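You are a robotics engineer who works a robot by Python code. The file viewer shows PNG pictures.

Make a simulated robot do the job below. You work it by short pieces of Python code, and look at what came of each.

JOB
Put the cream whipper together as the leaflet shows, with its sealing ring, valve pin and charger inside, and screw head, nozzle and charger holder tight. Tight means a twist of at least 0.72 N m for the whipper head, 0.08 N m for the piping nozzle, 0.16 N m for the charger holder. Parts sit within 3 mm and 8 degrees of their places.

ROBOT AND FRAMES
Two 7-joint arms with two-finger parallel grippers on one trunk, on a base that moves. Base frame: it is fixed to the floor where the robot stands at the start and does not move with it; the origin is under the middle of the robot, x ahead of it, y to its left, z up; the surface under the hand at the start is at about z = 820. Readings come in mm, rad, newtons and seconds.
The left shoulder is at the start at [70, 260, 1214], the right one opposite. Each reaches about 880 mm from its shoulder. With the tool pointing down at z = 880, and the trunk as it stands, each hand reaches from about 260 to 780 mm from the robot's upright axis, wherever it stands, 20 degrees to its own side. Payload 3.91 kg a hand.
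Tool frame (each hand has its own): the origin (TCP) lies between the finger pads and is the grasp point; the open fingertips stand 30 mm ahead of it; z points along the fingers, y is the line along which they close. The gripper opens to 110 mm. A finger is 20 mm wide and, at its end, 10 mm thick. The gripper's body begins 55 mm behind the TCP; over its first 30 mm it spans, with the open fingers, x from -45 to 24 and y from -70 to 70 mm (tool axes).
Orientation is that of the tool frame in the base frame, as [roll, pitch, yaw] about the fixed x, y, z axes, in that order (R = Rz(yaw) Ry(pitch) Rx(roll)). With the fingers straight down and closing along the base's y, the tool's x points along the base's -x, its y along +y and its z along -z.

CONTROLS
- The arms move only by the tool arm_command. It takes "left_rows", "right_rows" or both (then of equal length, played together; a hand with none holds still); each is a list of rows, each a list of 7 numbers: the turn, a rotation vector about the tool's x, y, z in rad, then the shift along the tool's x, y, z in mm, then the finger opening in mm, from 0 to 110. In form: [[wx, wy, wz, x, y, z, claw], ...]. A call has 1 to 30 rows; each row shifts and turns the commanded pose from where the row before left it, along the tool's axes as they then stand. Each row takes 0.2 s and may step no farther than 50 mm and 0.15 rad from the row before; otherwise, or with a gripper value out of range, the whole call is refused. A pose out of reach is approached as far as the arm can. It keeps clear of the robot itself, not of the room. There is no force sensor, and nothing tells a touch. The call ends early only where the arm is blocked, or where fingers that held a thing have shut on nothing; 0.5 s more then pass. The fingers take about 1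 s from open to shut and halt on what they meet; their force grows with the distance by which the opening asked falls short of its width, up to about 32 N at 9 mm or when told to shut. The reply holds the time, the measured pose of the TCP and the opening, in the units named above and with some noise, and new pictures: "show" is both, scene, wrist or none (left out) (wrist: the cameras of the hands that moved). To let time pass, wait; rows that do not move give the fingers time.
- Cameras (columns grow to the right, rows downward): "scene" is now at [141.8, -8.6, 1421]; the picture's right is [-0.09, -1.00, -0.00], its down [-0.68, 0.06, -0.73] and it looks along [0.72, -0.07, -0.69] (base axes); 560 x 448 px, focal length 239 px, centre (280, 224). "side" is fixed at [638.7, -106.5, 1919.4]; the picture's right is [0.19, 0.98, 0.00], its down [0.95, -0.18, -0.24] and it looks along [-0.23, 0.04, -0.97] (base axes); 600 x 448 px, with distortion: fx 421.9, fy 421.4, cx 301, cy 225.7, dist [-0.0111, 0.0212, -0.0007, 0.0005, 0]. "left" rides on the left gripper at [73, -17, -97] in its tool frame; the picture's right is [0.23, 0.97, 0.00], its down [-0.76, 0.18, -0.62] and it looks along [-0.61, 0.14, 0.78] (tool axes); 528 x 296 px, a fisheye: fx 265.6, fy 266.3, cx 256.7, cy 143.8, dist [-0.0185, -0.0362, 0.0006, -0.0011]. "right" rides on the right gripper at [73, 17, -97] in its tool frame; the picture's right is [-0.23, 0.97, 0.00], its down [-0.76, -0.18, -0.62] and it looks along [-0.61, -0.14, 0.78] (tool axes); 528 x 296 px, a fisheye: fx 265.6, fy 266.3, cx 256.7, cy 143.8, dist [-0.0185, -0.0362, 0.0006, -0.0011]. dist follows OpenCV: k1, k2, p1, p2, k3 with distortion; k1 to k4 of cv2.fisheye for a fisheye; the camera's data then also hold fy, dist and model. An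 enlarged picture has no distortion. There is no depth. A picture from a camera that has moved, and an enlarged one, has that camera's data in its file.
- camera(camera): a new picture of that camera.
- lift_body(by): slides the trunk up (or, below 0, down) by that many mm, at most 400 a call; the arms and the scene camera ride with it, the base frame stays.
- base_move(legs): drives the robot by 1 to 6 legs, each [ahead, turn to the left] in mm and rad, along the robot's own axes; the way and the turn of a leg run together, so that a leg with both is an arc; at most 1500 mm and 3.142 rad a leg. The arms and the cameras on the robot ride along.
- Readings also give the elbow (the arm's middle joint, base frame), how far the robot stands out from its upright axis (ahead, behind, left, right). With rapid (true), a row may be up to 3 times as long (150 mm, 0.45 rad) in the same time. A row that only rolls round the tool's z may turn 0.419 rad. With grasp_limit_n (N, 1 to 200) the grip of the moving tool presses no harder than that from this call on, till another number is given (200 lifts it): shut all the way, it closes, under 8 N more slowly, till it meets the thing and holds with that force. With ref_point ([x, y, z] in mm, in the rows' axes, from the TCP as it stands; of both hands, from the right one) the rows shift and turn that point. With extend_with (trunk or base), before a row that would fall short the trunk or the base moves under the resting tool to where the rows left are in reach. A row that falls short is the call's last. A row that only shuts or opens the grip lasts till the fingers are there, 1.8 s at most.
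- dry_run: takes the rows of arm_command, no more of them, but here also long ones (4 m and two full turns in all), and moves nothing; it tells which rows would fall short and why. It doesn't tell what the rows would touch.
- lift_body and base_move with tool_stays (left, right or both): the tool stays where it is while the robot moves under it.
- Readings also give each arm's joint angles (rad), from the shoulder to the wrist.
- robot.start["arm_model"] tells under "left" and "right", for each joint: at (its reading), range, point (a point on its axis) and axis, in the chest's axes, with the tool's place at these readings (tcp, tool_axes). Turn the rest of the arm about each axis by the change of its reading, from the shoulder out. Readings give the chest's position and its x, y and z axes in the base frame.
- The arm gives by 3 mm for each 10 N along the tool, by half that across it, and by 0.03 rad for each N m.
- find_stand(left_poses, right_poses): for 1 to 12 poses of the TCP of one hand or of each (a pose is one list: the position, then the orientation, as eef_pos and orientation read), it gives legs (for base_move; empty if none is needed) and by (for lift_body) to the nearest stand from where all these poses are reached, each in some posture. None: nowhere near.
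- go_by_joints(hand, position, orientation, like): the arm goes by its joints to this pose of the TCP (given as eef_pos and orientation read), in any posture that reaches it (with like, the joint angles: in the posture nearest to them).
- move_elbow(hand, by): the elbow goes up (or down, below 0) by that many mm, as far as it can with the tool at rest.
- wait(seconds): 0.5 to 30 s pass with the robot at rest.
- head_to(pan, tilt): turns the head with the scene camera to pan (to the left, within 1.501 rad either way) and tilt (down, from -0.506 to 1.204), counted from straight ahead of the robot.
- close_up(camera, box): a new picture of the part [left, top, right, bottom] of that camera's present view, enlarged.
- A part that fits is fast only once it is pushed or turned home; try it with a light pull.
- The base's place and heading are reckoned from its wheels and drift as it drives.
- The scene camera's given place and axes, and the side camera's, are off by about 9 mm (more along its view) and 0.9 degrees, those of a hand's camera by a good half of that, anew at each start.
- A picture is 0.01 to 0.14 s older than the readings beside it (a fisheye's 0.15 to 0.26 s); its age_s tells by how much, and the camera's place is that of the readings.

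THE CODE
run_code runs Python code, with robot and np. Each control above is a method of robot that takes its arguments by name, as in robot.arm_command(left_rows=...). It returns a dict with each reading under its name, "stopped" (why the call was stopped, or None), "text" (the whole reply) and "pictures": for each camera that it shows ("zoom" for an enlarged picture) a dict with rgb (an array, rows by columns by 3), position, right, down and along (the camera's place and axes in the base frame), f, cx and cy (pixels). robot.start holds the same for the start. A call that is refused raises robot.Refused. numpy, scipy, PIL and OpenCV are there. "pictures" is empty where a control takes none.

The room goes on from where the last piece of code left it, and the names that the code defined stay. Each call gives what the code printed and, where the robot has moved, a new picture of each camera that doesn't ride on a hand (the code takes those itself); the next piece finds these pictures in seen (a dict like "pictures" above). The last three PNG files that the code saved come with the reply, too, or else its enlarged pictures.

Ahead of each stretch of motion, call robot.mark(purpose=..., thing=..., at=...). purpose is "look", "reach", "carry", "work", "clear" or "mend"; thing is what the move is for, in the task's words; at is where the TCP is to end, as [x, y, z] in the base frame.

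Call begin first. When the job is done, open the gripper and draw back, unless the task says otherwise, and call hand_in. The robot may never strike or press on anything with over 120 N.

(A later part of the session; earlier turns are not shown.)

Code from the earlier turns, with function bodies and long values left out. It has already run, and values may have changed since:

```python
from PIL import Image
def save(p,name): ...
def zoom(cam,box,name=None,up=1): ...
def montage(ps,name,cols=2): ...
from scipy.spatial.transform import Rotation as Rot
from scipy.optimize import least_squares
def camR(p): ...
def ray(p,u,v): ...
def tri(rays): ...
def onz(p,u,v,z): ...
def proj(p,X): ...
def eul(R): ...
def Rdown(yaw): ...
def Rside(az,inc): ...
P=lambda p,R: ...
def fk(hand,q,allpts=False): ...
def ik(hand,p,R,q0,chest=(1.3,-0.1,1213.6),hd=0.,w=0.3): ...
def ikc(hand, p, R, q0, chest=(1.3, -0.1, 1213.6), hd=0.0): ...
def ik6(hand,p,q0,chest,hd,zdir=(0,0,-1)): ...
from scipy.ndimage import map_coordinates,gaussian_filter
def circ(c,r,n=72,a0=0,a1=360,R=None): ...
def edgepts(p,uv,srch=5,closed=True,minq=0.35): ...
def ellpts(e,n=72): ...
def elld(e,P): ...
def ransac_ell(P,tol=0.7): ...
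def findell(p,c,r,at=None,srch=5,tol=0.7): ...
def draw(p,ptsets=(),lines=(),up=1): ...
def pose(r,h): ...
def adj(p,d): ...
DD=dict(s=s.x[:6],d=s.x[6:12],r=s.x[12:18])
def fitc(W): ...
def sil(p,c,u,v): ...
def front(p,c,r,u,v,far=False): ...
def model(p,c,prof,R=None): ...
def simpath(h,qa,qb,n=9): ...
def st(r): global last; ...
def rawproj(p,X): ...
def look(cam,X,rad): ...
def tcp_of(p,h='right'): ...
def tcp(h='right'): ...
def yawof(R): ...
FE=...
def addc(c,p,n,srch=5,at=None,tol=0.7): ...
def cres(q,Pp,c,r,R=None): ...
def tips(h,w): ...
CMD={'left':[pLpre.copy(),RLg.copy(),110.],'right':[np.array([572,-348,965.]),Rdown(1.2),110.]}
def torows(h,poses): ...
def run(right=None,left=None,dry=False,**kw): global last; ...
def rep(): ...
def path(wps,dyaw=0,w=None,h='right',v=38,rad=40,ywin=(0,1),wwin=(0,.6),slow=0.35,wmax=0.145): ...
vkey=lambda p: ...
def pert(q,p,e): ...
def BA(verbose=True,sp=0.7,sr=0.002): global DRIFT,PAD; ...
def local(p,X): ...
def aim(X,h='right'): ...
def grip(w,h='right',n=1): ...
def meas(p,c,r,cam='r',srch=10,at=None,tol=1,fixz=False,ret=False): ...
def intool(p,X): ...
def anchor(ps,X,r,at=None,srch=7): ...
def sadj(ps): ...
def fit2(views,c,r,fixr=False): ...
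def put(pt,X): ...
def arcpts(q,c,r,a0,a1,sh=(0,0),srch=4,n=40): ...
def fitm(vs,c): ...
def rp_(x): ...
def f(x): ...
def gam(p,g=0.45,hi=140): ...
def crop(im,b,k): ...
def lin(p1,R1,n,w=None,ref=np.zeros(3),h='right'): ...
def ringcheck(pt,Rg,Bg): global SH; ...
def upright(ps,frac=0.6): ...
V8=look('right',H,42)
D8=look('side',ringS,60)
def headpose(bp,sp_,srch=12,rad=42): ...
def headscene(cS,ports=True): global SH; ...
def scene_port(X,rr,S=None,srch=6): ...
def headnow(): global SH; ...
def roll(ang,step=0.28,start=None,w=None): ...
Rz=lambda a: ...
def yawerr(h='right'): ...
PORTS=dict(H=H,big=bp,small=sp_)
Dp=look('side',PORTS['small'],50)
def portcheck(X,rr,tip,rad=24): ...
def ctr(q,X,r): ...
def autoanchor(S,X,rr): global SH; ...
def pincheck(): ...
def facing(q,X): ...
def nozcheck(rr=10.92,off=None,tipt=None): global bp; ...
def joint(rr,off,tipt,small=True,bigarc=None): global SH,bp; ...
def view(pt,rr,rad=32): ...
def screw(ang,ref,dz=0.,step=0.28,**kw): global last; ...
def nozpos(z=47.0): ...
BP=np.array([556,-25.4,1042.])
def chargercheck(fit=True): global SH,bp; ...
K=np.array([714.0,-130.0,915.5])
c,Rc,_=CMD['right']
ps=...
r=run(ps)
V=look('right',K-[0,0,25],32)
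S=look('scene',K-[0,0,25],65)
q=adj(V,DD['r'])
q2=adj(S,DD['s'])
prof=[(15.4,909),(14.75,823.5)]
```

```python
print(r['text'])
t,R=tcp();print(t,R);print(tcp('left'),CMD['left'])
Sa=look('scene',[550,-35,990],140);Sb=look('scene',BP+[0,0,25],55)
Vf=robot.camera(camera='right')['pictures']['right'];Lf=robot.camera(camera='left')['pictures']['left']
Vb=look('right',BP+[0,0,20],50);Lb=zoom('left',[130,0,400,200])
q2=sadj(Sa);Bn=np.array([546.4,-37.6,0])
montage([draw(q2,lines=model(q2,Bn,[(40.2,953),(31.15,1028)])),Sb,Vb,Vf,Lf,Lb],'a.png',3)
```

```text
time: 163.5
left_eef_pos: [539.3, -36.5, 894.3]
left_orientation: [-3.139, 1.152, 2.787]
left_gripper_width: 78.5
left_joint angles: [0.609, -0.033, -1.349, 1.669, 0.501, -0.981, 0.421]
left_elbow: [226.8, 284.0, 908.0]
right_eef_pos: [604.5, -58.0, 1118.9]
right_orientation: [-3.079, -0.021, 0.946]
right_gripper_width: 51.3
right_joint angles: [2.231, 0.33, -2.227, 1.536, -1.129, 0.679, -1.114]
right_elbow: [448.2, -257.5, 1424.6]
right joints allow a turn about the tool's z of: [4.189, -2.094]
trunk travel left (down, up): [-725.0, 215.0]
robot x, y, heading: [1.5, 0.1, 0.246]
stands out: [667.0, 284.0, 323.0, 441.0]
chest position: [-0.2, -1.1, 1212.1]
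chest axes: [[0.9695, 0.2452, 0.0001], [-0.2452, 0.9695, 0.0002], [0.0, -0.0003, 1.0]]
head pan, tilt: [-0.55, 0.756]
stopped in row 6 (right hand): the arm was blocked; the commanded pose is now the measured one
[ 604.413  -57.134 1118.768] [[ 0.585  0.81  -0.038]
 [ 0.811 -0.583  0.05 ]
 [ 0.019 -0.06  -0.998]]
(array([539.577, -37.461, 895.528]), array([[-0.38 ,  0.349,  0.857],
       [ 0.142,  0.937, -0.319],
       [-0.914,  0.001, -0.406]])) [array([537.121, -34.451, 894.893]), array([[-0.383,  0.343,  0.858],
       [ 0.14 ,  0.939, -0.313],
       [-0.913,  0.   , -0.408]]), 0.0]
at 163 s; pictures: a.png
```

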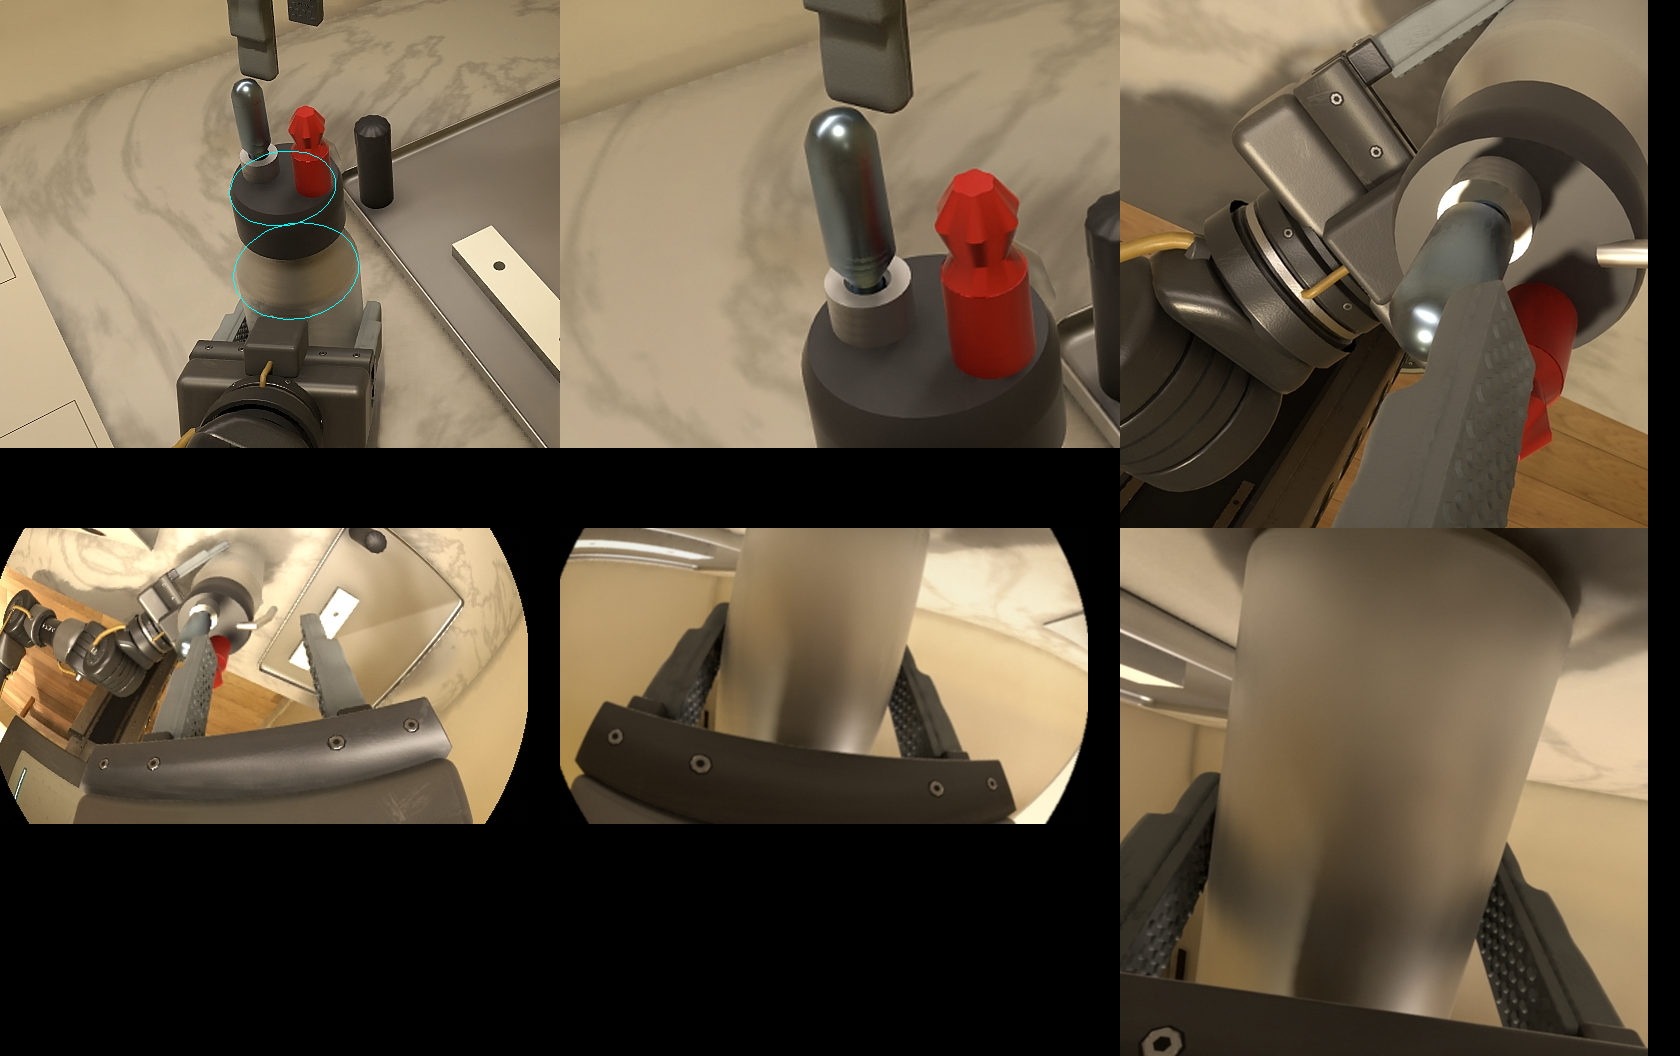

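```python
t,R=tcp();CMD['right']=[t.copy(),R.copy(),52.]
ps=upright(path([[640,-83,1112],[672,-103,1012],[K[0],K[1],980],[K[0],K[1],957]],dyaw=4.85-yawof(R),v=32,rad=20,ywin=(0.1,0.95),w=52))
print([p.round() for p,_,w in ps])
r=run(ps)
V=look('right',K-[0,0,25],32);S=look('scene',K-[0,0,25],65);q=adj(V,DD['r']);q2=adj(S,DD['s'])
prof=[(15.4,909),(14.75,823.5)]
Db=look('side',[550,-38,1000],65);Sb=look('scene',BP+[0,-10,5],55)
montage([draw(gam(q,.8,170),lines=model(q,K,prof)),draw(q2,lines=model(q2,K,prof)),Db,Sb],'a.png')
```

```text
[array([ 616.,  -66., 1117.]), array([ 636.,  -80., 1110.]), array([ 649.,  -88., 1085.]), array([ 657.,  -94., 1058.]), array([ 666.,  -99., 1030.]), array([ 680., -108., 1006.]), array([ 701., -122.,  990.]), array([ 714., -130.,  971.]), array([ 714., -130.,  957.])]
t 165.7 rows 9 stopped None chest z 1216.2
  right [ 714.51 -131.74  958.87] yaw 4.8523 err [ 0.51 -1.74  1.87] rot err mrad [-5.5 -6.8  2.8] w 51.3 q [ 1.817  0.333 -2.262  1.037 -1.145  0.496 -2.302]
  left [538.62 -35.48 894.82] yaw 5.9267 err [ 1.5  -1.03 -0.07] rot err mrad [-2.3 -1.  -6.5] w 78.4 q
at 166 s; pictures: scene, side, a.png
```

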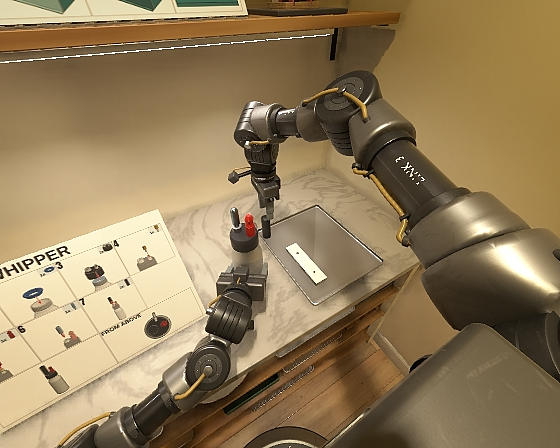

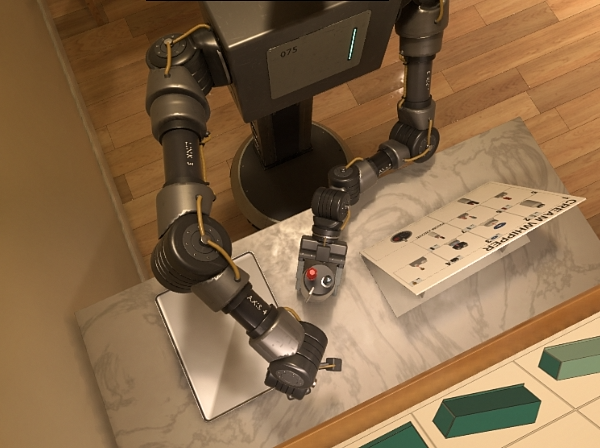

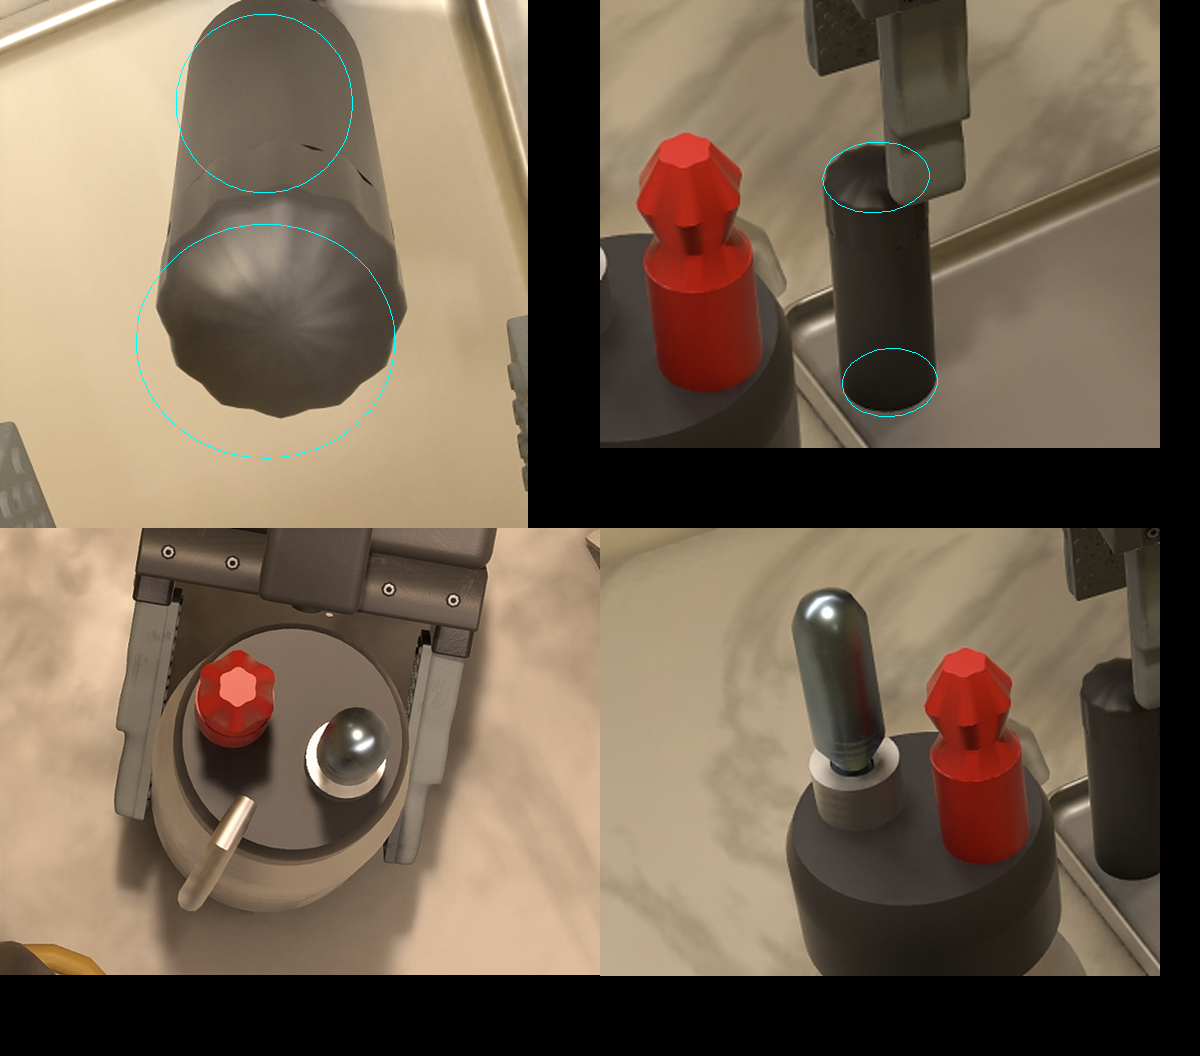

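```python
Vk=V;qk=q
def bottlepose(guess):
    Db=look('side',[550,-38,1000],65);Sb=look('scene',BP+[0,-10,5],55);qd=adj(Db,DD['d']);qs=adj(Sb,DD['s']);g=np.array(guess,float)
    for sr in(7,2.5):
        a=arcpts(qd,g,31.15,0,359,srch=sr,n=90);b=arcpts(gam(qs,.8,140),g,31.15,120,215,srch=sr);b2=arcpts(qs,g,31.15,-12,12,srch=sr,n=12);g=fitm([(qd,a,31.15,0),(qs,b,31.15,0),(qs,b2,31.15,0)],g)
    return g,qd,qs,a,np.r_[b,b2]
qd=adj(Db,DD['d']);qs=adj(Sb,DD['s'])
g0=onz(qd,292,213,1028);print(g0)
Hn,qd,qs,a,b=bottlepose(g0)
ntop=tri([ray(qd,237.5,159),ray(qs,366,135)]);print('nozzle top',ntop)
big=tri([ray(qd,346,230),ray(qs,254,235)]);print('big',big)
chg=tri([ray(qd,357,212),ray(qs,230,99)]);print('charger dome centre',chg)
Hold=PORTS['big_fixed'][:3]+16/34.87*(PORTS['small_fixed']-PORTS['big_fixed'])[:3]-[0,0,13.9];print('head before',Hold,'now',Hn)
qo=adj(D8,DD['d'])
montage([draw(qo,lines=model(qo,Hold,[(40.2,825),(40.2,953)])),draw(qd,[a],lines=model(qd,Hold,[(40.2,825),(40.2,953)])),draw(qs,[b]),draw(qd,lines=model(qd,Hn,[(40.2,825),(40.2,953)]))],'a.png')
```

```text
[ 549.822  -41.712 1028.   ]
   fitm [ 549.04  -41.57 1028.55] 1.19
   fitm [ 549.05  -41.56 1028.56] 0.63
nozzle top (array([ 538.232,  -57.18 , 1084.043]), [np.float64(0.1186563833591919), np.float64(0.11865638335916336)])
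big (array([ 558.577,  -28.68 , 1041.383]), [np.float64(0.019494492393553917), np.float64(0.019494492393577555)])
charger dome centre (array([ 558.268,  -28.744, 1085.905]), [np.float64(0.12098653358132655), np.float64(0.1209865335813443)])
head before [ 544.151  -38.869 1027.868] now [ 549.045  -41.564 1028.555]
at 166 s; pictures: a.png
```

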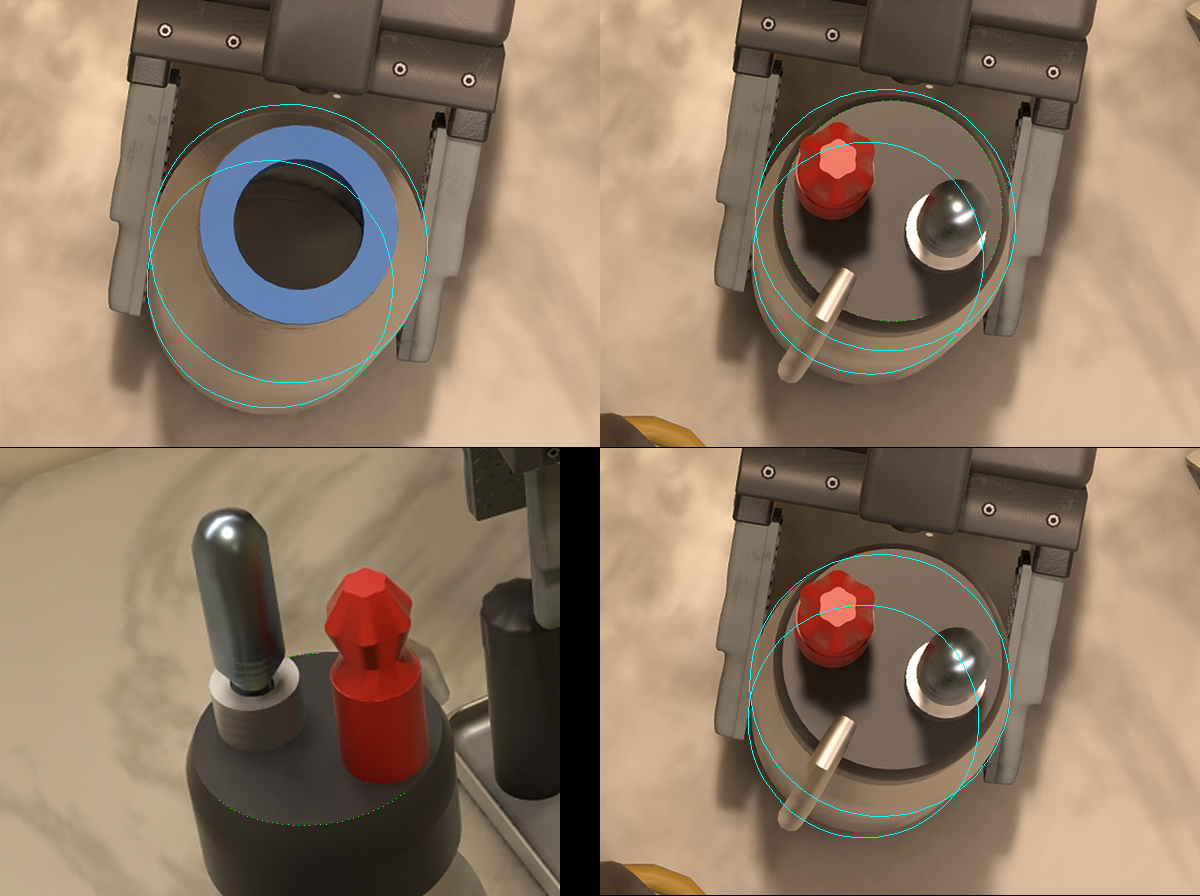

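```python
def rect(q,c,z,half=70,k=6):
    g=np.arange(-half,half,1/k);X,Y=np.meshgrid(g,g,indexing='ij');uv=proj(q,np.c_[X.ravel()+c[0],Y.ravel()+c[1],np.full(X.size,z)])
    return np.stack([map_coordinates(q['rgb'][...,i].astype(float),[uv[:,1]-.5,uv[:,0]-.5],order=1).reshape(X.shape) for i in range(3)],-1).astype(np.uint8)
qo=adj(Dp,DD['d']);out=[]
for qq,c in((qo,Hold),(qd,Hn)):
    a=findell(qq,np.r_[c[:2],1028],31.15,srch=3);cc,rr=fitc(np.array([onz(qq,u,v,1028) for u,v in a]))
    prof=[]
    for rad,z in((24,1032.),(28,1033.3),(32,1034.6)):
        th=np.linspace(-65,-25,401);uv=proj(qq,np.c_[cc[0]+rad*np.cos(np.radians(th)),cc[1]+rad*np.sin(np.radians(th)),np.full(401,z-3)])
        v=map_coordinates(qq['rgb'][...,0].astype(float),[uv[:,1]-.5,uv[:,0]-.5],order=1);m=np.clip(v-200,0,None);prof.append((m@th/m.sum()).round(2))
    print(cc,rr,len(a),'lever highlight azimuth',prof);out.append(Image.fromarray(rect(qq,cc,1028)))
A,Bq=[np.array(o).astype(int) for o in out];mix=np.stack([A[...,0],Bq[...,0],Bq[...,0]],-1).astype(np.uint8)
montage([o.crop((50,180,680,840)) for o in out+[Image.fromarray(mix)]],'a.png',3)
```

```text
[544.34  -38.869] 31.26030594630323 115 lever highlight azimuth [np.float64(-48.02), np.float64(-47.13), np.float64(-46.49)]
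[549.078 -41.479] 31.32785514650163 100 lever highlight azimuth [np.float64(-46.05), np.float64(-45.43), np.float64(-44.78)]
at 166 s; pictures: a.png
```

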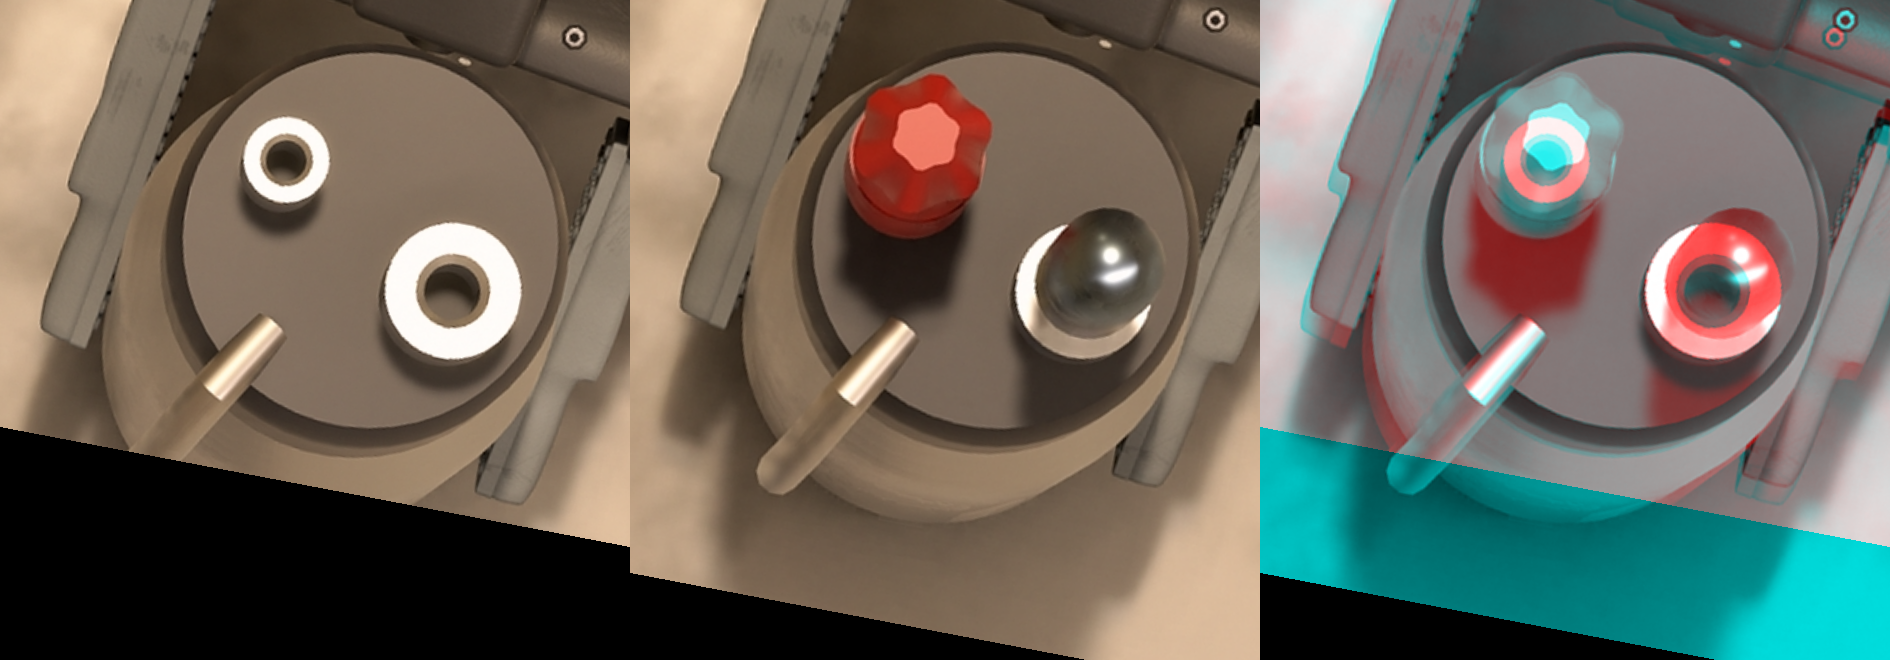

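```python
for nm,qq,c in(('before',adj(D8,DD['d']),FE['ring2'][:3]),('now',qd,Hn-[1.5,-1,0])):
    g=np.r_[c[:2],825.]
    for sr in(6,2.5):
        a=arcpts(qq,g,40.2,-85,25,srch=sr);s=least_squares(lambda x:cres(qq,a,np.r_[x,825],40.2),g[:2],loss='soft_l1',f_scale=.5);g=np.r_[s.x,825]
    print(nm,'bottom',g,np.sqrt(np.mean(s.fun**2)))
print('top before',FE['ring2'][:3],'now',Hn)
print('head line z',front(adj(V8,DD['r']),np.array([675.7,-262.85,0]),33.7,268,50)-859.3)
gs=gaussian_filter(qs['rgb'][...,0].astype(float),.7)
print([sil(qs,Hn,170+np.abs(np.gradient(gs[v,170:215])).argmax()+.5,v+.5) for v in range(310,400,10)])
def box(x0,x1,y0,y1,z0,z1,s=5):
    g=np.meshgrid(*[np.linspace(a,b,int((b-a)/s)+2) for a,b in((x0,x1),(y0,y1),(z0,z1))]);return np.c_[[k.ravel() for k in g]].T
def cloud(w,held=None):
    c=[box(-24,24,-76,76,-100,-55,8),box(-45,-24,-18,18,-90,-55,8),box(58,105,-5,42,-128,-80,8)]
    for s in(1,-1): c+=[box(-10,10,w/2,w/2+10,10,30)*[1,s,1],box(-10,10,w/2,w/2+16,-55,10)*[1,s,1]]
    if held: c+=[circ((0,0,z),held[0],16) for z in np.linspace(0,held[1],15)]
    return np.concatenate(c)
def cyld(P_,c,r,z0,z1):
    a=np.hypot(P_[:,0]-c[0],P_[:,1]-c[1])-r;b=np.maximum(P_[:,2]-z1,z0-P_[:,2]);return (np.hypot(np.clip(a,0,None),np.clip(b,0,None))+np.minimum(np.maximum(a,b),0)).min()
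Ha=Hn+[1.3,1.2,0]
OB={'charger':(Ha[:2]+[9.5,12.9],9.2,1040,1096),'nozzle':(Ha[:2]+[-11,-15.5],11.5,1028,1085),'head':(Ha,34,990,1029),'lever':(Ha[:2]+[33,-31],12,992,1037),'bottle':(Ha,41,820,985),'holder':(K+[1.5,3,0],15.5,822,917)}
def clear(ps,held=None,skip=()):
    seq=[tuple(CMD['right'])]+list(ps);dense=[]
    for (p,R,w),(p2,R2,w2) in zip(seq,seq[1:]):
        rv=Rot.from_matrix(R2@R.T).as_rotvec()
        for u in(.25,.5,.75,1): dense.append((p+(p2-p)*u,Rot.from_rotvec(rv*u).as_matrix()@R,w2))
    out={};pl=seq[0][0].copy()
    for i,(p,R,w) in enumerate(dense):
        pl=pl+(p-pl)*0.25
        for pp,RR in((p,R),(pl,dense[max(0,i-3)][1])):
            X=pp+cloud(w if not held else 2*held[0],held)@RR.T
            for n,o in OB.items():
                if n not in skip: out[n]=min(out.get(n,(1e9,0)),(round(float(cyld(X,*o)),1),i//4+1))
    print('clearance (mm,row)',out)
psM=path([[700,-124,1003],[665,-108,1062],[625,-90,1075],[Ha[0],Ha[1],1072]],dyaw=5.585-yawof(CMD['right'][1]),v=38,rad=25,ywin=(0,0.6),w=100)
clear(psM)
```

```text
before bottom [546.211 -39.289 825.   ] 0.2647975005843464
now bottom [547.228 -40.281 825.   ] 0.30289869241489914
top before [ 545.328  -38.994 1011.775] now [ 549.045  -41.564 1028.555]
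head line z -16.09999999999991
[(32.8, 1030.2), (33.3, 1026.8), (33.8, 1023.4), (33.9, 1019.9), (33.7, 1016.1), (33.7, 1012.5), (33.8, 1008.8), (33.8, 1005.1), (33.9, 1001.3)]
clearance (mm,row) {'charger': (24.8, 9), 'nozzle': (18.0, 9), 'head': (19.6, 9), 'lever': (28.8, 8), 'bottle': (57.7, 9), 'holder': (34.1, 1)}
at 166 s; pictures: none, as the robot has not moved
```

```python
robot.mark(purpose='mend',thing='whipper head',at=[548.5,-39.3,1045])
psM=path([[700,-124,1003],[665,-108,1062],[625,-90,1075],[548.5,-39.3,1072]],dyaw=5.585-yawof(CMD['right'][1]),v=38,rad=25,ywin=(0,0.6),w=100)
lp=grip(85,'left',4)+grip(79,'left')+grip(0,'left')
r=run(psM,lp)
t,R=tcp();H=np.array([548,-39,1028.]);V=look('right',H+[0,0,5],45);S=look('scene',H+[0,0,20],65);q=adj(V,DD['r']);q2=sadj(S)
montage([draw(q,lines=model(q,H,[(31.15,1028)])),draw(q2,lines=model(q2,H,[(31.15,1028)])+[proj(q2,x) for x in tips('right',100)])],'a.png')
```

```text
t 168.0 rows 9 stopped None chest z 1215.0
  right [ 549.32  -40.06 1072.02] yaw 5.5856 err [ 0.82 -0.76  0.02] rot err mrad [ -9.8 -15.9   0.6] w 100.6 q [ 2.142  0.353 -2.072  1.805 -1.18   0.438 -2.361]
  left [541.36 -34.65 893.21] yaw 5.9321 err [ 4.24 -0.2  -1.69] rot err mrad [ 1.6  6.8 -1.1] w 78.4 q
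at 168 s; pictures: scene, side, a.png
```

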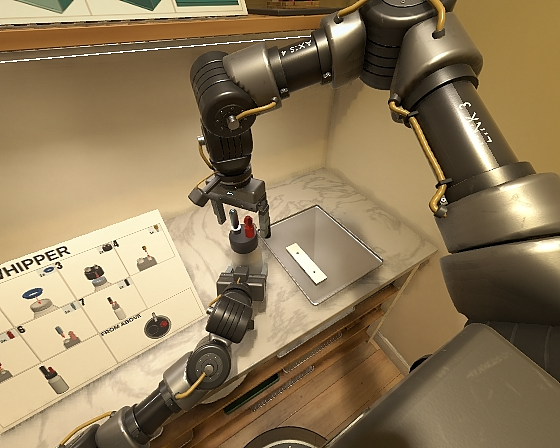

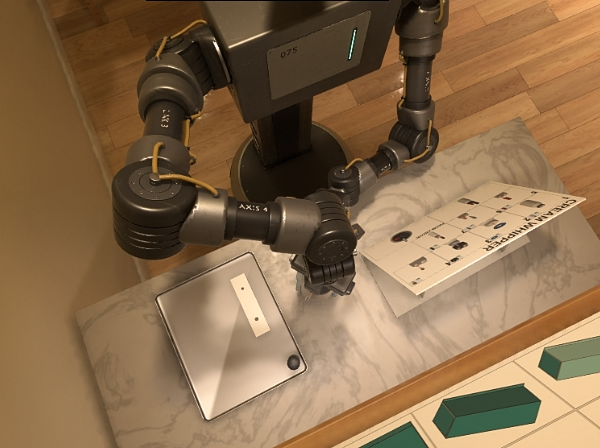

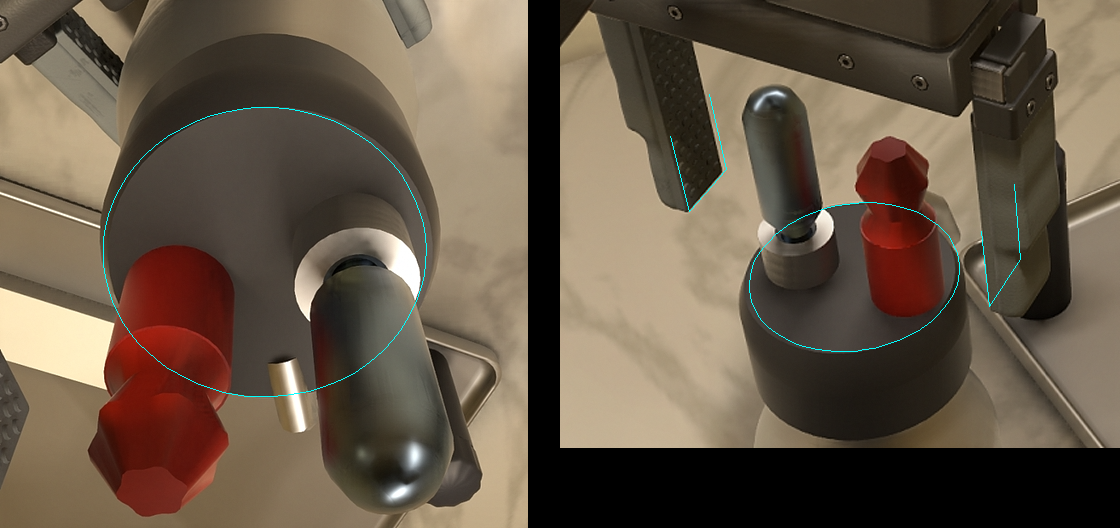

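```python
CMD['right'][1]=Rot.from_rotvec([-0.006,-0.009,0]).as_matrix()@CMD['right'][1]
a=arcpts(gam(q,.8,150),H,31.15,facing(q,H)-75,facing(q,H)+60,srch=5);b=arcpts(gam(q2,.8,140),H,31.15,110,220,srch=4);H=fitm([(q,a,31.15,0),(q2,b,31.15,0)],H)
print('charger dome',tri([ray(q,387,445),ray(q2,213,116)]))
t,R=tcp();c=CMD['right'][0]+np.r_[(H-t)[:2]*0.8,(H[2]+17)-t[2]]
ps=upright(path([c],v=12,w=82))
r=run(ps)
montage([look('right',H+[0,0,15],55),look('scene',H+[0,0,20],65)],'a.png')
```

```text
fitm [ 549.1   -38.57 1026.54] 0.77
charger dome (array([ 557.498,  -24.446, 1086.193]), [np.float64(0.3367893772757822), np.float64(0.33678937727572367)])
t 169.4 rows 4 stopped None chest z 1215.0
  right [ 548.15  -37.07 1043.4 ] yaw 5.5827 err [-0.17  1.04 -0.13] rot err mrad [-6.4 -4.6 -2.3] w 82.4 q [ 2.084  0.347 -2.082  1.803 -1.154  0.391 -2.351]
  left [541.36 -34.69 893.21] yaw 5.9318 err [ 4.23 -0.24 -1.69] rot err mrad [ 1.6  6.9 -1.4] w 78.4 q
at 169 s; pictures: scene, side, a.png
```

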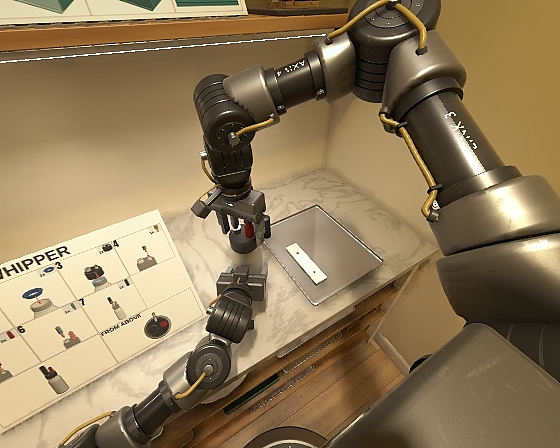

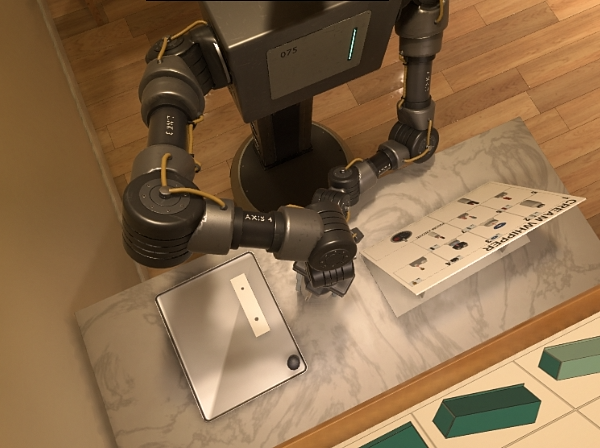

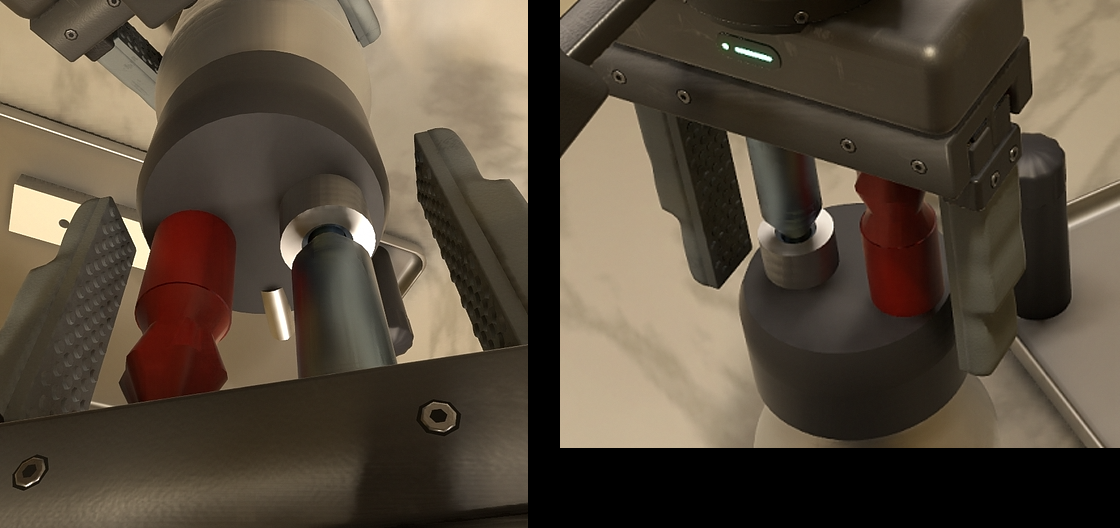

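```python
r=run(grip(73)+grip(0),grasp_limit_n=200);yl0,yr0=yawerr('left'),yawerr()
Vs=[look('right',H+[0,0,15],55)]
for k in range(5):
    r=run(roll(0.07 if k==0 else 0.025,step=0.035))
    tq=-(yawerr('left')-yl0)/0.03;print('   torque left',round(tq,2),'right',round((yawerr()-yr0)/0.03,2))
    if r['stopped'] or tq>1.1: break
montage(Vs+[look('right',H+[0,0,15],55),look('scene',H+[0,0,20],65)],'a.png',3)
```

```text
t 170.6 rows 2 stopped None chest z 1215.0
  right [ 547.67  -38.35 1043.42] yaw 5.585 err [-0.65 -0.24 -0.1 ] rot err mrad [-6.3 -5.4  0. ] w 66.7 q [ 2.084  0.351 -2.082  1.806 -1.154  0.391 -2.351]
  left [541.44 -34.63 893.21] yaw 5.9315 err [ 4.32 -0.18 -1.68] rot err mrad [ 2.2  6.6 -1.6] w 78.4 q 
t 171.5 rows 2 stopped None chest z 1214.5
  right [ 548.49  -38.33 1044.77] yaw 5.5497 err [ 0.16 -0.22  1.25] rot err mrad [-8.6 -0.7 34.8] w 66.7 q [ 2.091  0.344 -2.094  1.803 -1.143  0.4   -2.316]
  left [541.76 -35.84 891.85] yaw 5.9001 err [ 4.64 -1.39 -3.04] rot err mrad [ -0.2   8.6 -33.1] w 78.4 q 
   torque left 1.05 right 1.16
t 172.2 rows 1 stopped None chest z 1214.5
  right [ 548.62  -37.18 1043.67] yaw 5.5265 err [0.29 0.93 0.15] rot err mrad [-6.3  0.6 36.6] w 66.9 q [ 2.089  0.347 -2.091  1.803 -1.145  0.401 -2.295]
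  left [540.39 -36.26 892.43] yaw 5.8942 err [ 3.27 -1.81 -2.46] rot err mrad [  0.7   8.6 -39. ] w 78.4 q 
   torque left 1.25 right 1.22
at 172 s; pictures: scene, side, a.png
```

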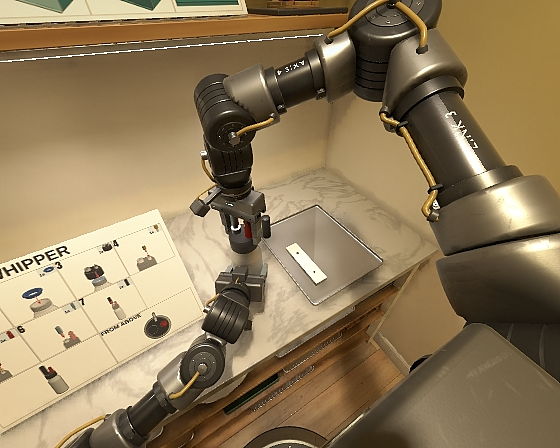

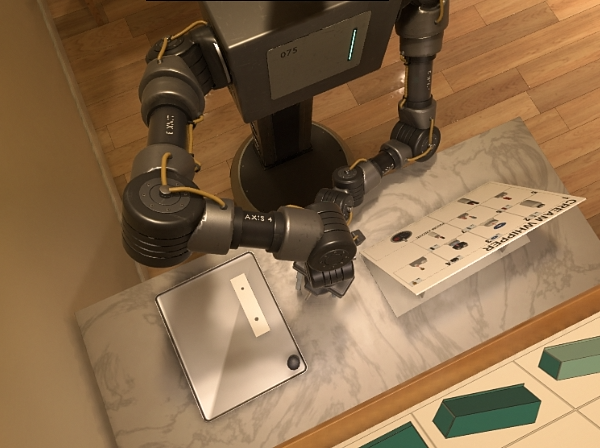

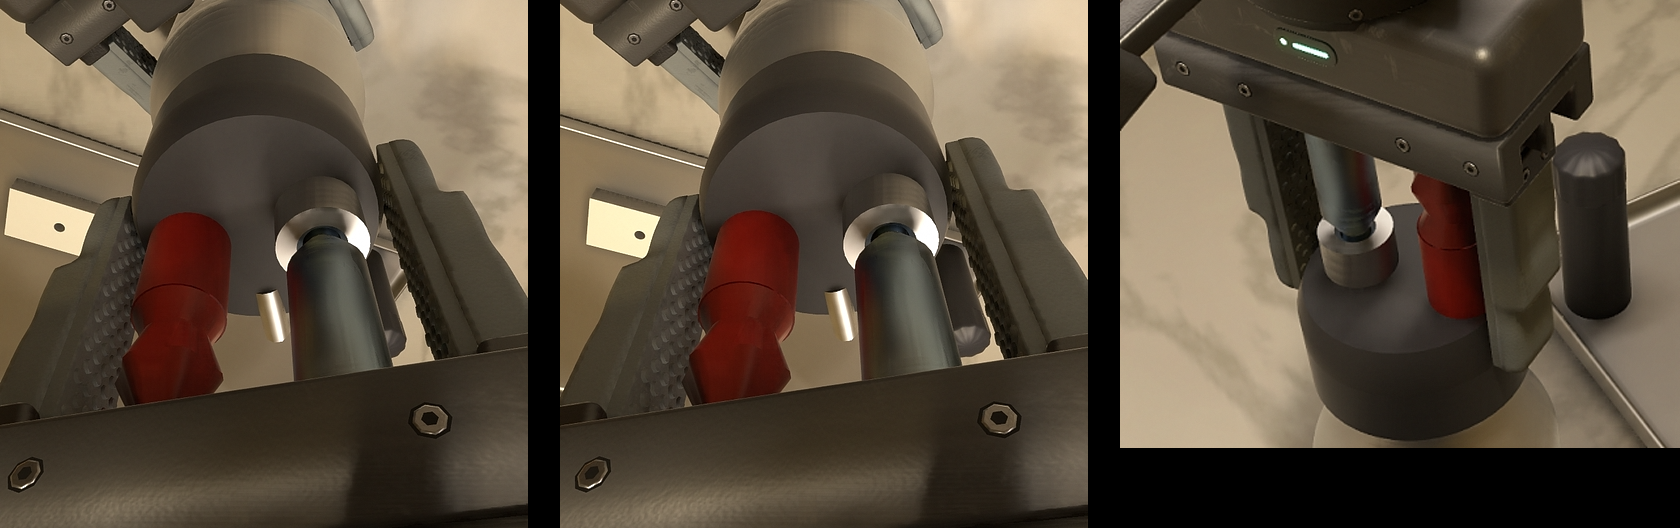

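```python
k1=onz(qk,282,306,909.5);print(k1,sil(qk,k1,157,306),sil(qk,k1,407,306),sil(qk,k1,187,70),sil(qk,k1,363,70),sil(qk,k1,175,170),sil(qk,k1,383,170))
K=np.array([714.8,-128.5,915.5])*0.5+np.r_[k1[:2],915.5]*0.5;print(K)
robot.mark(purpose='clear',thing='whipper head',at=[548,-38,1075])
r=run(grip(100))
robot.mark(purpose='reach',thing='charger holder',at=[float(K[0]),float(K[1]),917])
c,Rc,_=CMD['right']
ps=path([c+[0,0,36],[625,-90,1078],[665,-108,1062],[705,-124,1003],[K[0],K[1],957]],dyaw=4.9-yawof(Rc),v=36,rad=20,ywin=(0.45,1),w=52,wwin=(0.55,1))
clear(ps);print([(p.round(),w) for p,_,w in ps])
```

```text
[ 716.398 -124.515  909.5  ] (-14.3, 914.4) (14.2, 916.1) (-14.5, 830.3) (14.1, 832.5) (-14.3, 873.2) (14.3, 875.4)
[ 715.599 -126.508  915.5  ]
t 173.4 rows 1 stopped None chest z 1214.5
  right [ 549.28  -37.59 1044.04] yaw 5.4932 err [0.96 0.52 0.51] rot err mrad [ 0.2 -1.3  3.2] w 99.9 q [ 2.087  0.354 -2.086  1.806 -1.145  0.394 -2.258]
  left [541.28 -35.93 892.  ] yaw 5.9311 err [ 4.16 -1.48 -2.89] rot err mrad [ 0.3  4.6 -2.1] w 78.4 q 
clearance (mm,row) {'charger': (3.5, 1), 'nozzle': (14.5, 1), 'head': (15.2, 2), 'lever': (25.3, 6), 'bottle': (30.8, 1), 'holder': (14.4, 10)}
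[(array([ 548.,  -38., 1060.]), 100.0), (array([ 562.,  -47., 1079.]), 100.0), (array([ 589.,  -66., 1079.]), 100.0), (array([ 616.,  -84., 1078.]), 100.0), (array([ 645.,  -99., 1070.]), 100.0), (array([ 670., -110., 1053.]), 52.0), (array([ 689., -117., 1027.]), 52.0), (array([ 705., -124.,  999.]), 52.0), (array([ 712., -126.,  972.]), 52.0), (array([ 716., -127.,  957.]), 52.0)]
at 173 s; pictures: scene, side
```

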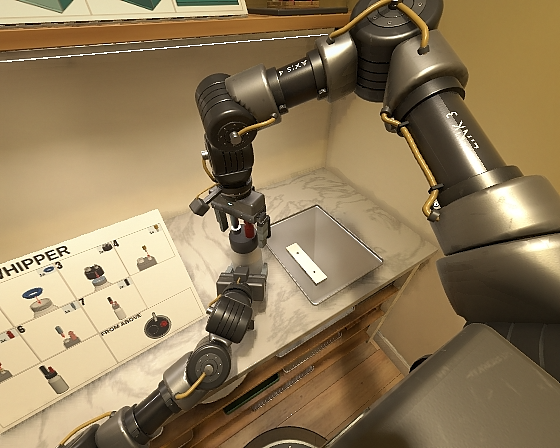

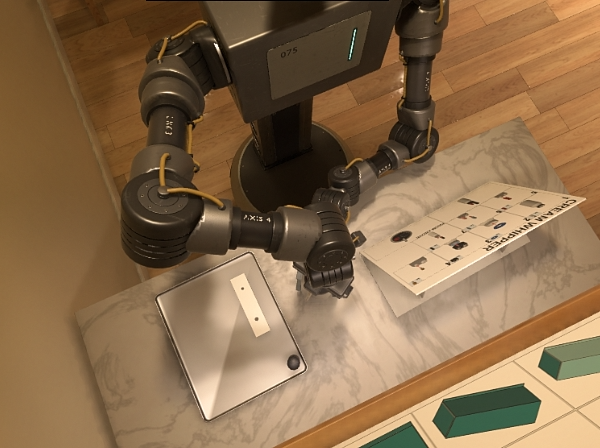

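```python
r=run(ps)
V=look('right',K-[0,0,35],36);S=look('scene',K-[0,0,25],65);q=adj(V,DD['r']);q2=adj(S,DD['s'])
prof=[(14.5,909),(14.5,823.5)]
montage([draw(gam(q,.8,170),lines=model(q,K,prof)),draw(q2,lines=model(q2,K,prof)+[proj(q2,x) for x in tips('right',last['right_gripper_width'])]),gam(V,.8,170),gam(S,.8,170)],'a.png')
Hn,qd,qs,a,b=bottlepose([547.5,-39.5,1028])
g=np.r_[Hn[:2],825.]
for sr in(6,2.5):
    a=arcpts(qd,g,40.2,-85,25,srch=sr);s=least_squares(lambda x:cres(qd,a,np.r_[x,825],40.2),g[:2],loss='soft_l1',f_scale=.5);g=np.r_[s.x,825]
print('bottle bottom',g,'head',Hn);montage([qd,qs],'b.png')
```

```text
t 175.9 rows 10 stopped None chest z 1214.5
  right [ 714.72 -127.02  957.7 ] yaw 4.9019 err [-0.88 -0.51  0.7 ] rot err mrad [1.3 0.4 1.9] w 51.6 q [ 1.813  0.323 -2.265  1.025 -1.14   0.511 -2.349]
  left [541.37 -36.   891.99] yaw 5.9306 err [ 4.25 -1.54 -2.91] rot err mrad [ 0.3  4.7 -2.6] w 78.4 q 
   fitm [ 545.97  -39.05 1027.61] 2.06
   fitm [ 545.96  -39.07 1027.65] 0.48
bottle bottom [547.332 -39.362 825.   ] head [ 545.956  -39.07  1027.651]
at 176 s; pictures: scene, side, a.png, b.png
```

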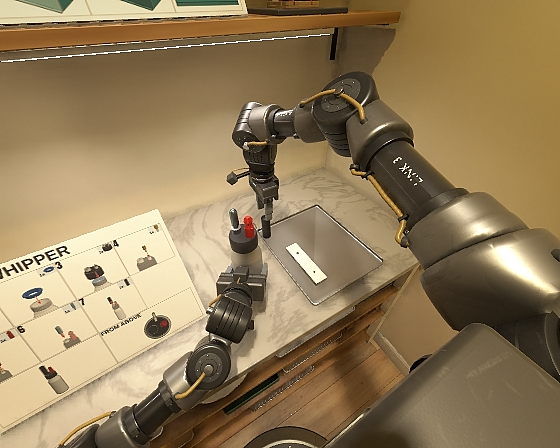

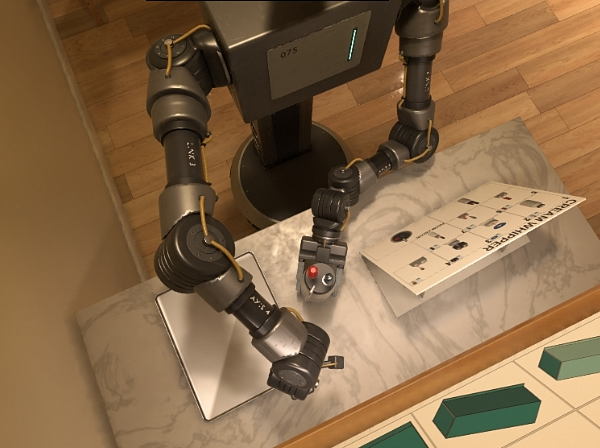

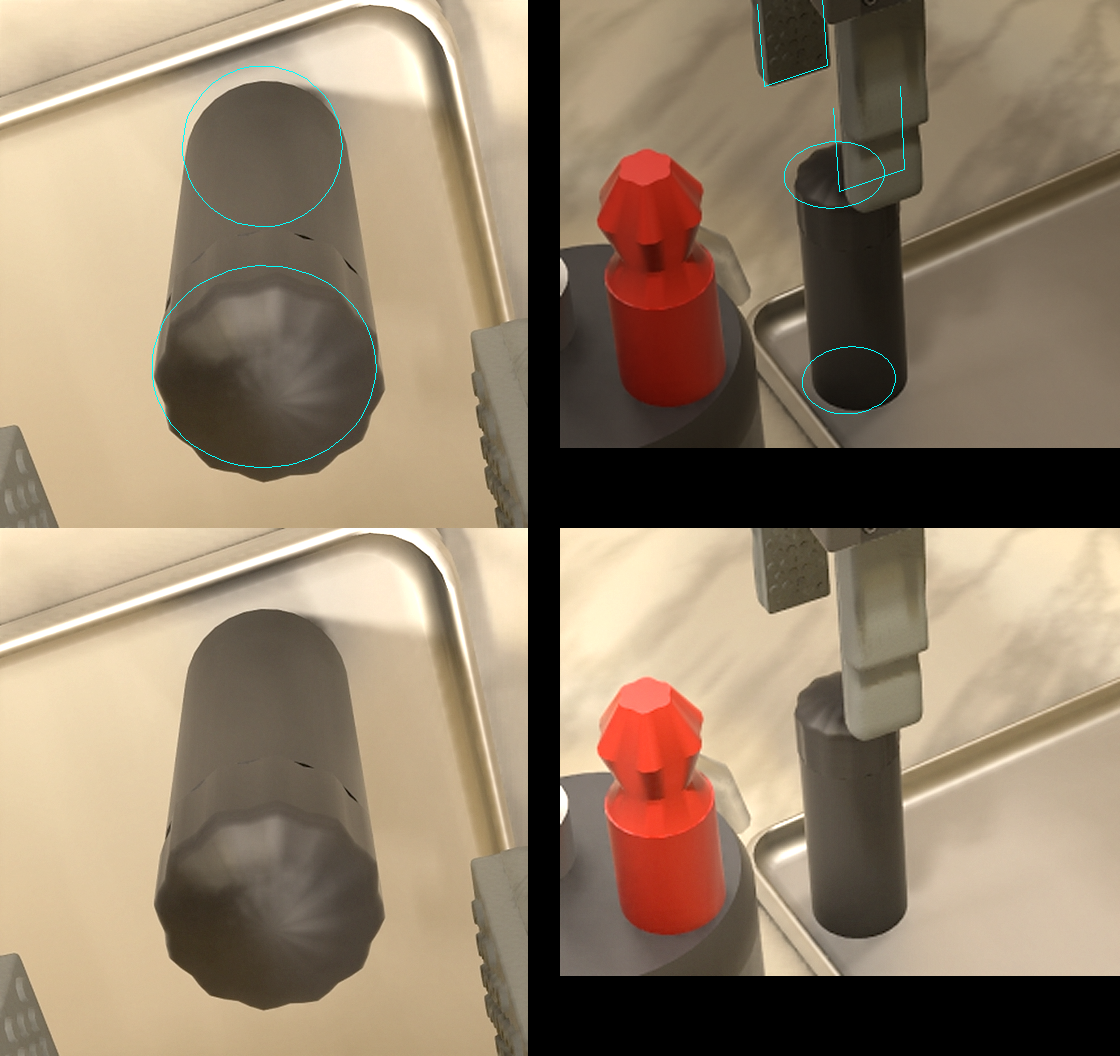

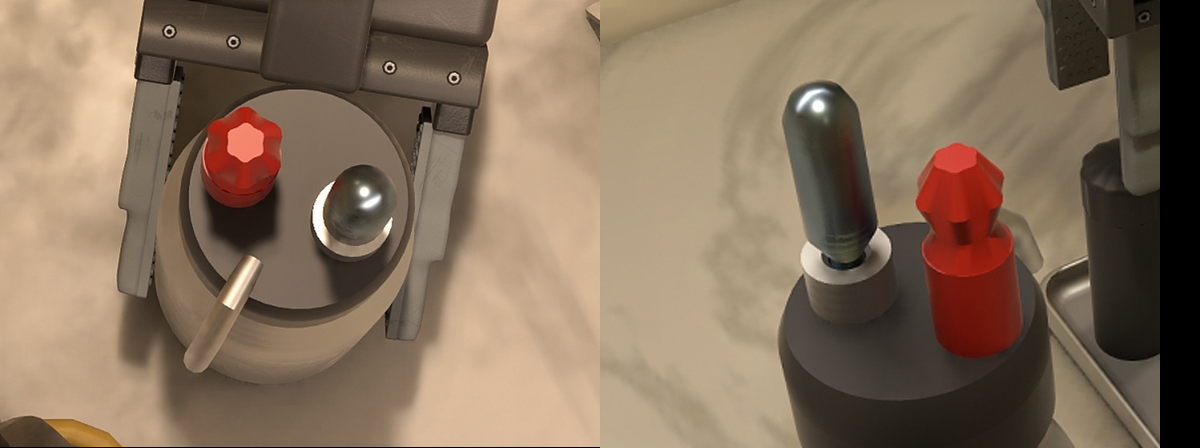

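```python
t,R=tcp();g=np.r_[K[:2]+[0,-3],823.5]
for sr in(7,2.5):
    a=arcpts(q,g,14.4,facing(q,g)-80,facing(q,g)+80,srch=sr);b=arcpts(q2,g,14.4,facing(q2,g)-80,facing(q2,g)+80,srch=sr);x=fit2([(q,a),(q2,b)],g,14.4);g=x[:3]
print(intool(V,g));cc,rr=fitc(np.array([onz(q,u,v,823.5) for u,v in a]));print('hand only',cc,rr,intool(V,np.r_[cc,823.5]))
for z in(906,907,908,909,910): k1=onz(q,269.5,378,z);print(z,k1,intool(V,k1),np.linalg.norm(onz(q,155,376,z)-onz(q,385,388,z))/2)
print('scene',sil(q2,g,236,180),sil(q2,g,240,225),sil(q2,g,340,225),sil(q2,g,252,375),sil(q2,g,347,375),'flutes end',front(q2,g,14.5,288,250),'flutes top',front(q2,g,15,275,208))
print('finger',proj(q2,t+R@[10,25.8,30]),proj(q2,t+R@[-10,25.8,30]))
```

```text
fit2 [ 716.47 -129.92  823.94   15.36] [29, 40] 0.73
   fit2 [ 716.5  -130.71  822.53   14.77] [18, 10] 1.1
[ -4.149   1.077 135.17 ]
hand only [ 716.522 -130.526] 14.798918008136068 [ -3.971   1.135 134.197]
906 [ 716.243 -128.975  906.   ] [-2.282  1.136 51.7  ] 15.330263927640178
907 [ 716.252 -128.442  907.   ] [-1.759  1.245 50.7  ] 15.229875738076139
908 [ 716.261 -127.909  908.   ] [-1.236  1.355 49.701] 15.129487548512213
909 [ 716.271 -127.376  909.   ] [-0.713  1.464 48.702] 15.02909935894823
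910 [ 716.28  -126.843  910.   ] [-0.19   1.574 47.702] 14.928711169384306
scene (15.1, 906.7) (15.1, 888.9) (-14.4, 886.2) (15.3, 825.5) (-14.2, 822.5) flutes end 890.7 flutes top 907.4
finger [[204.543  86.366]] [[267.391  65.854]]
at 176 s; pictures: none, as the robot has not moved
```

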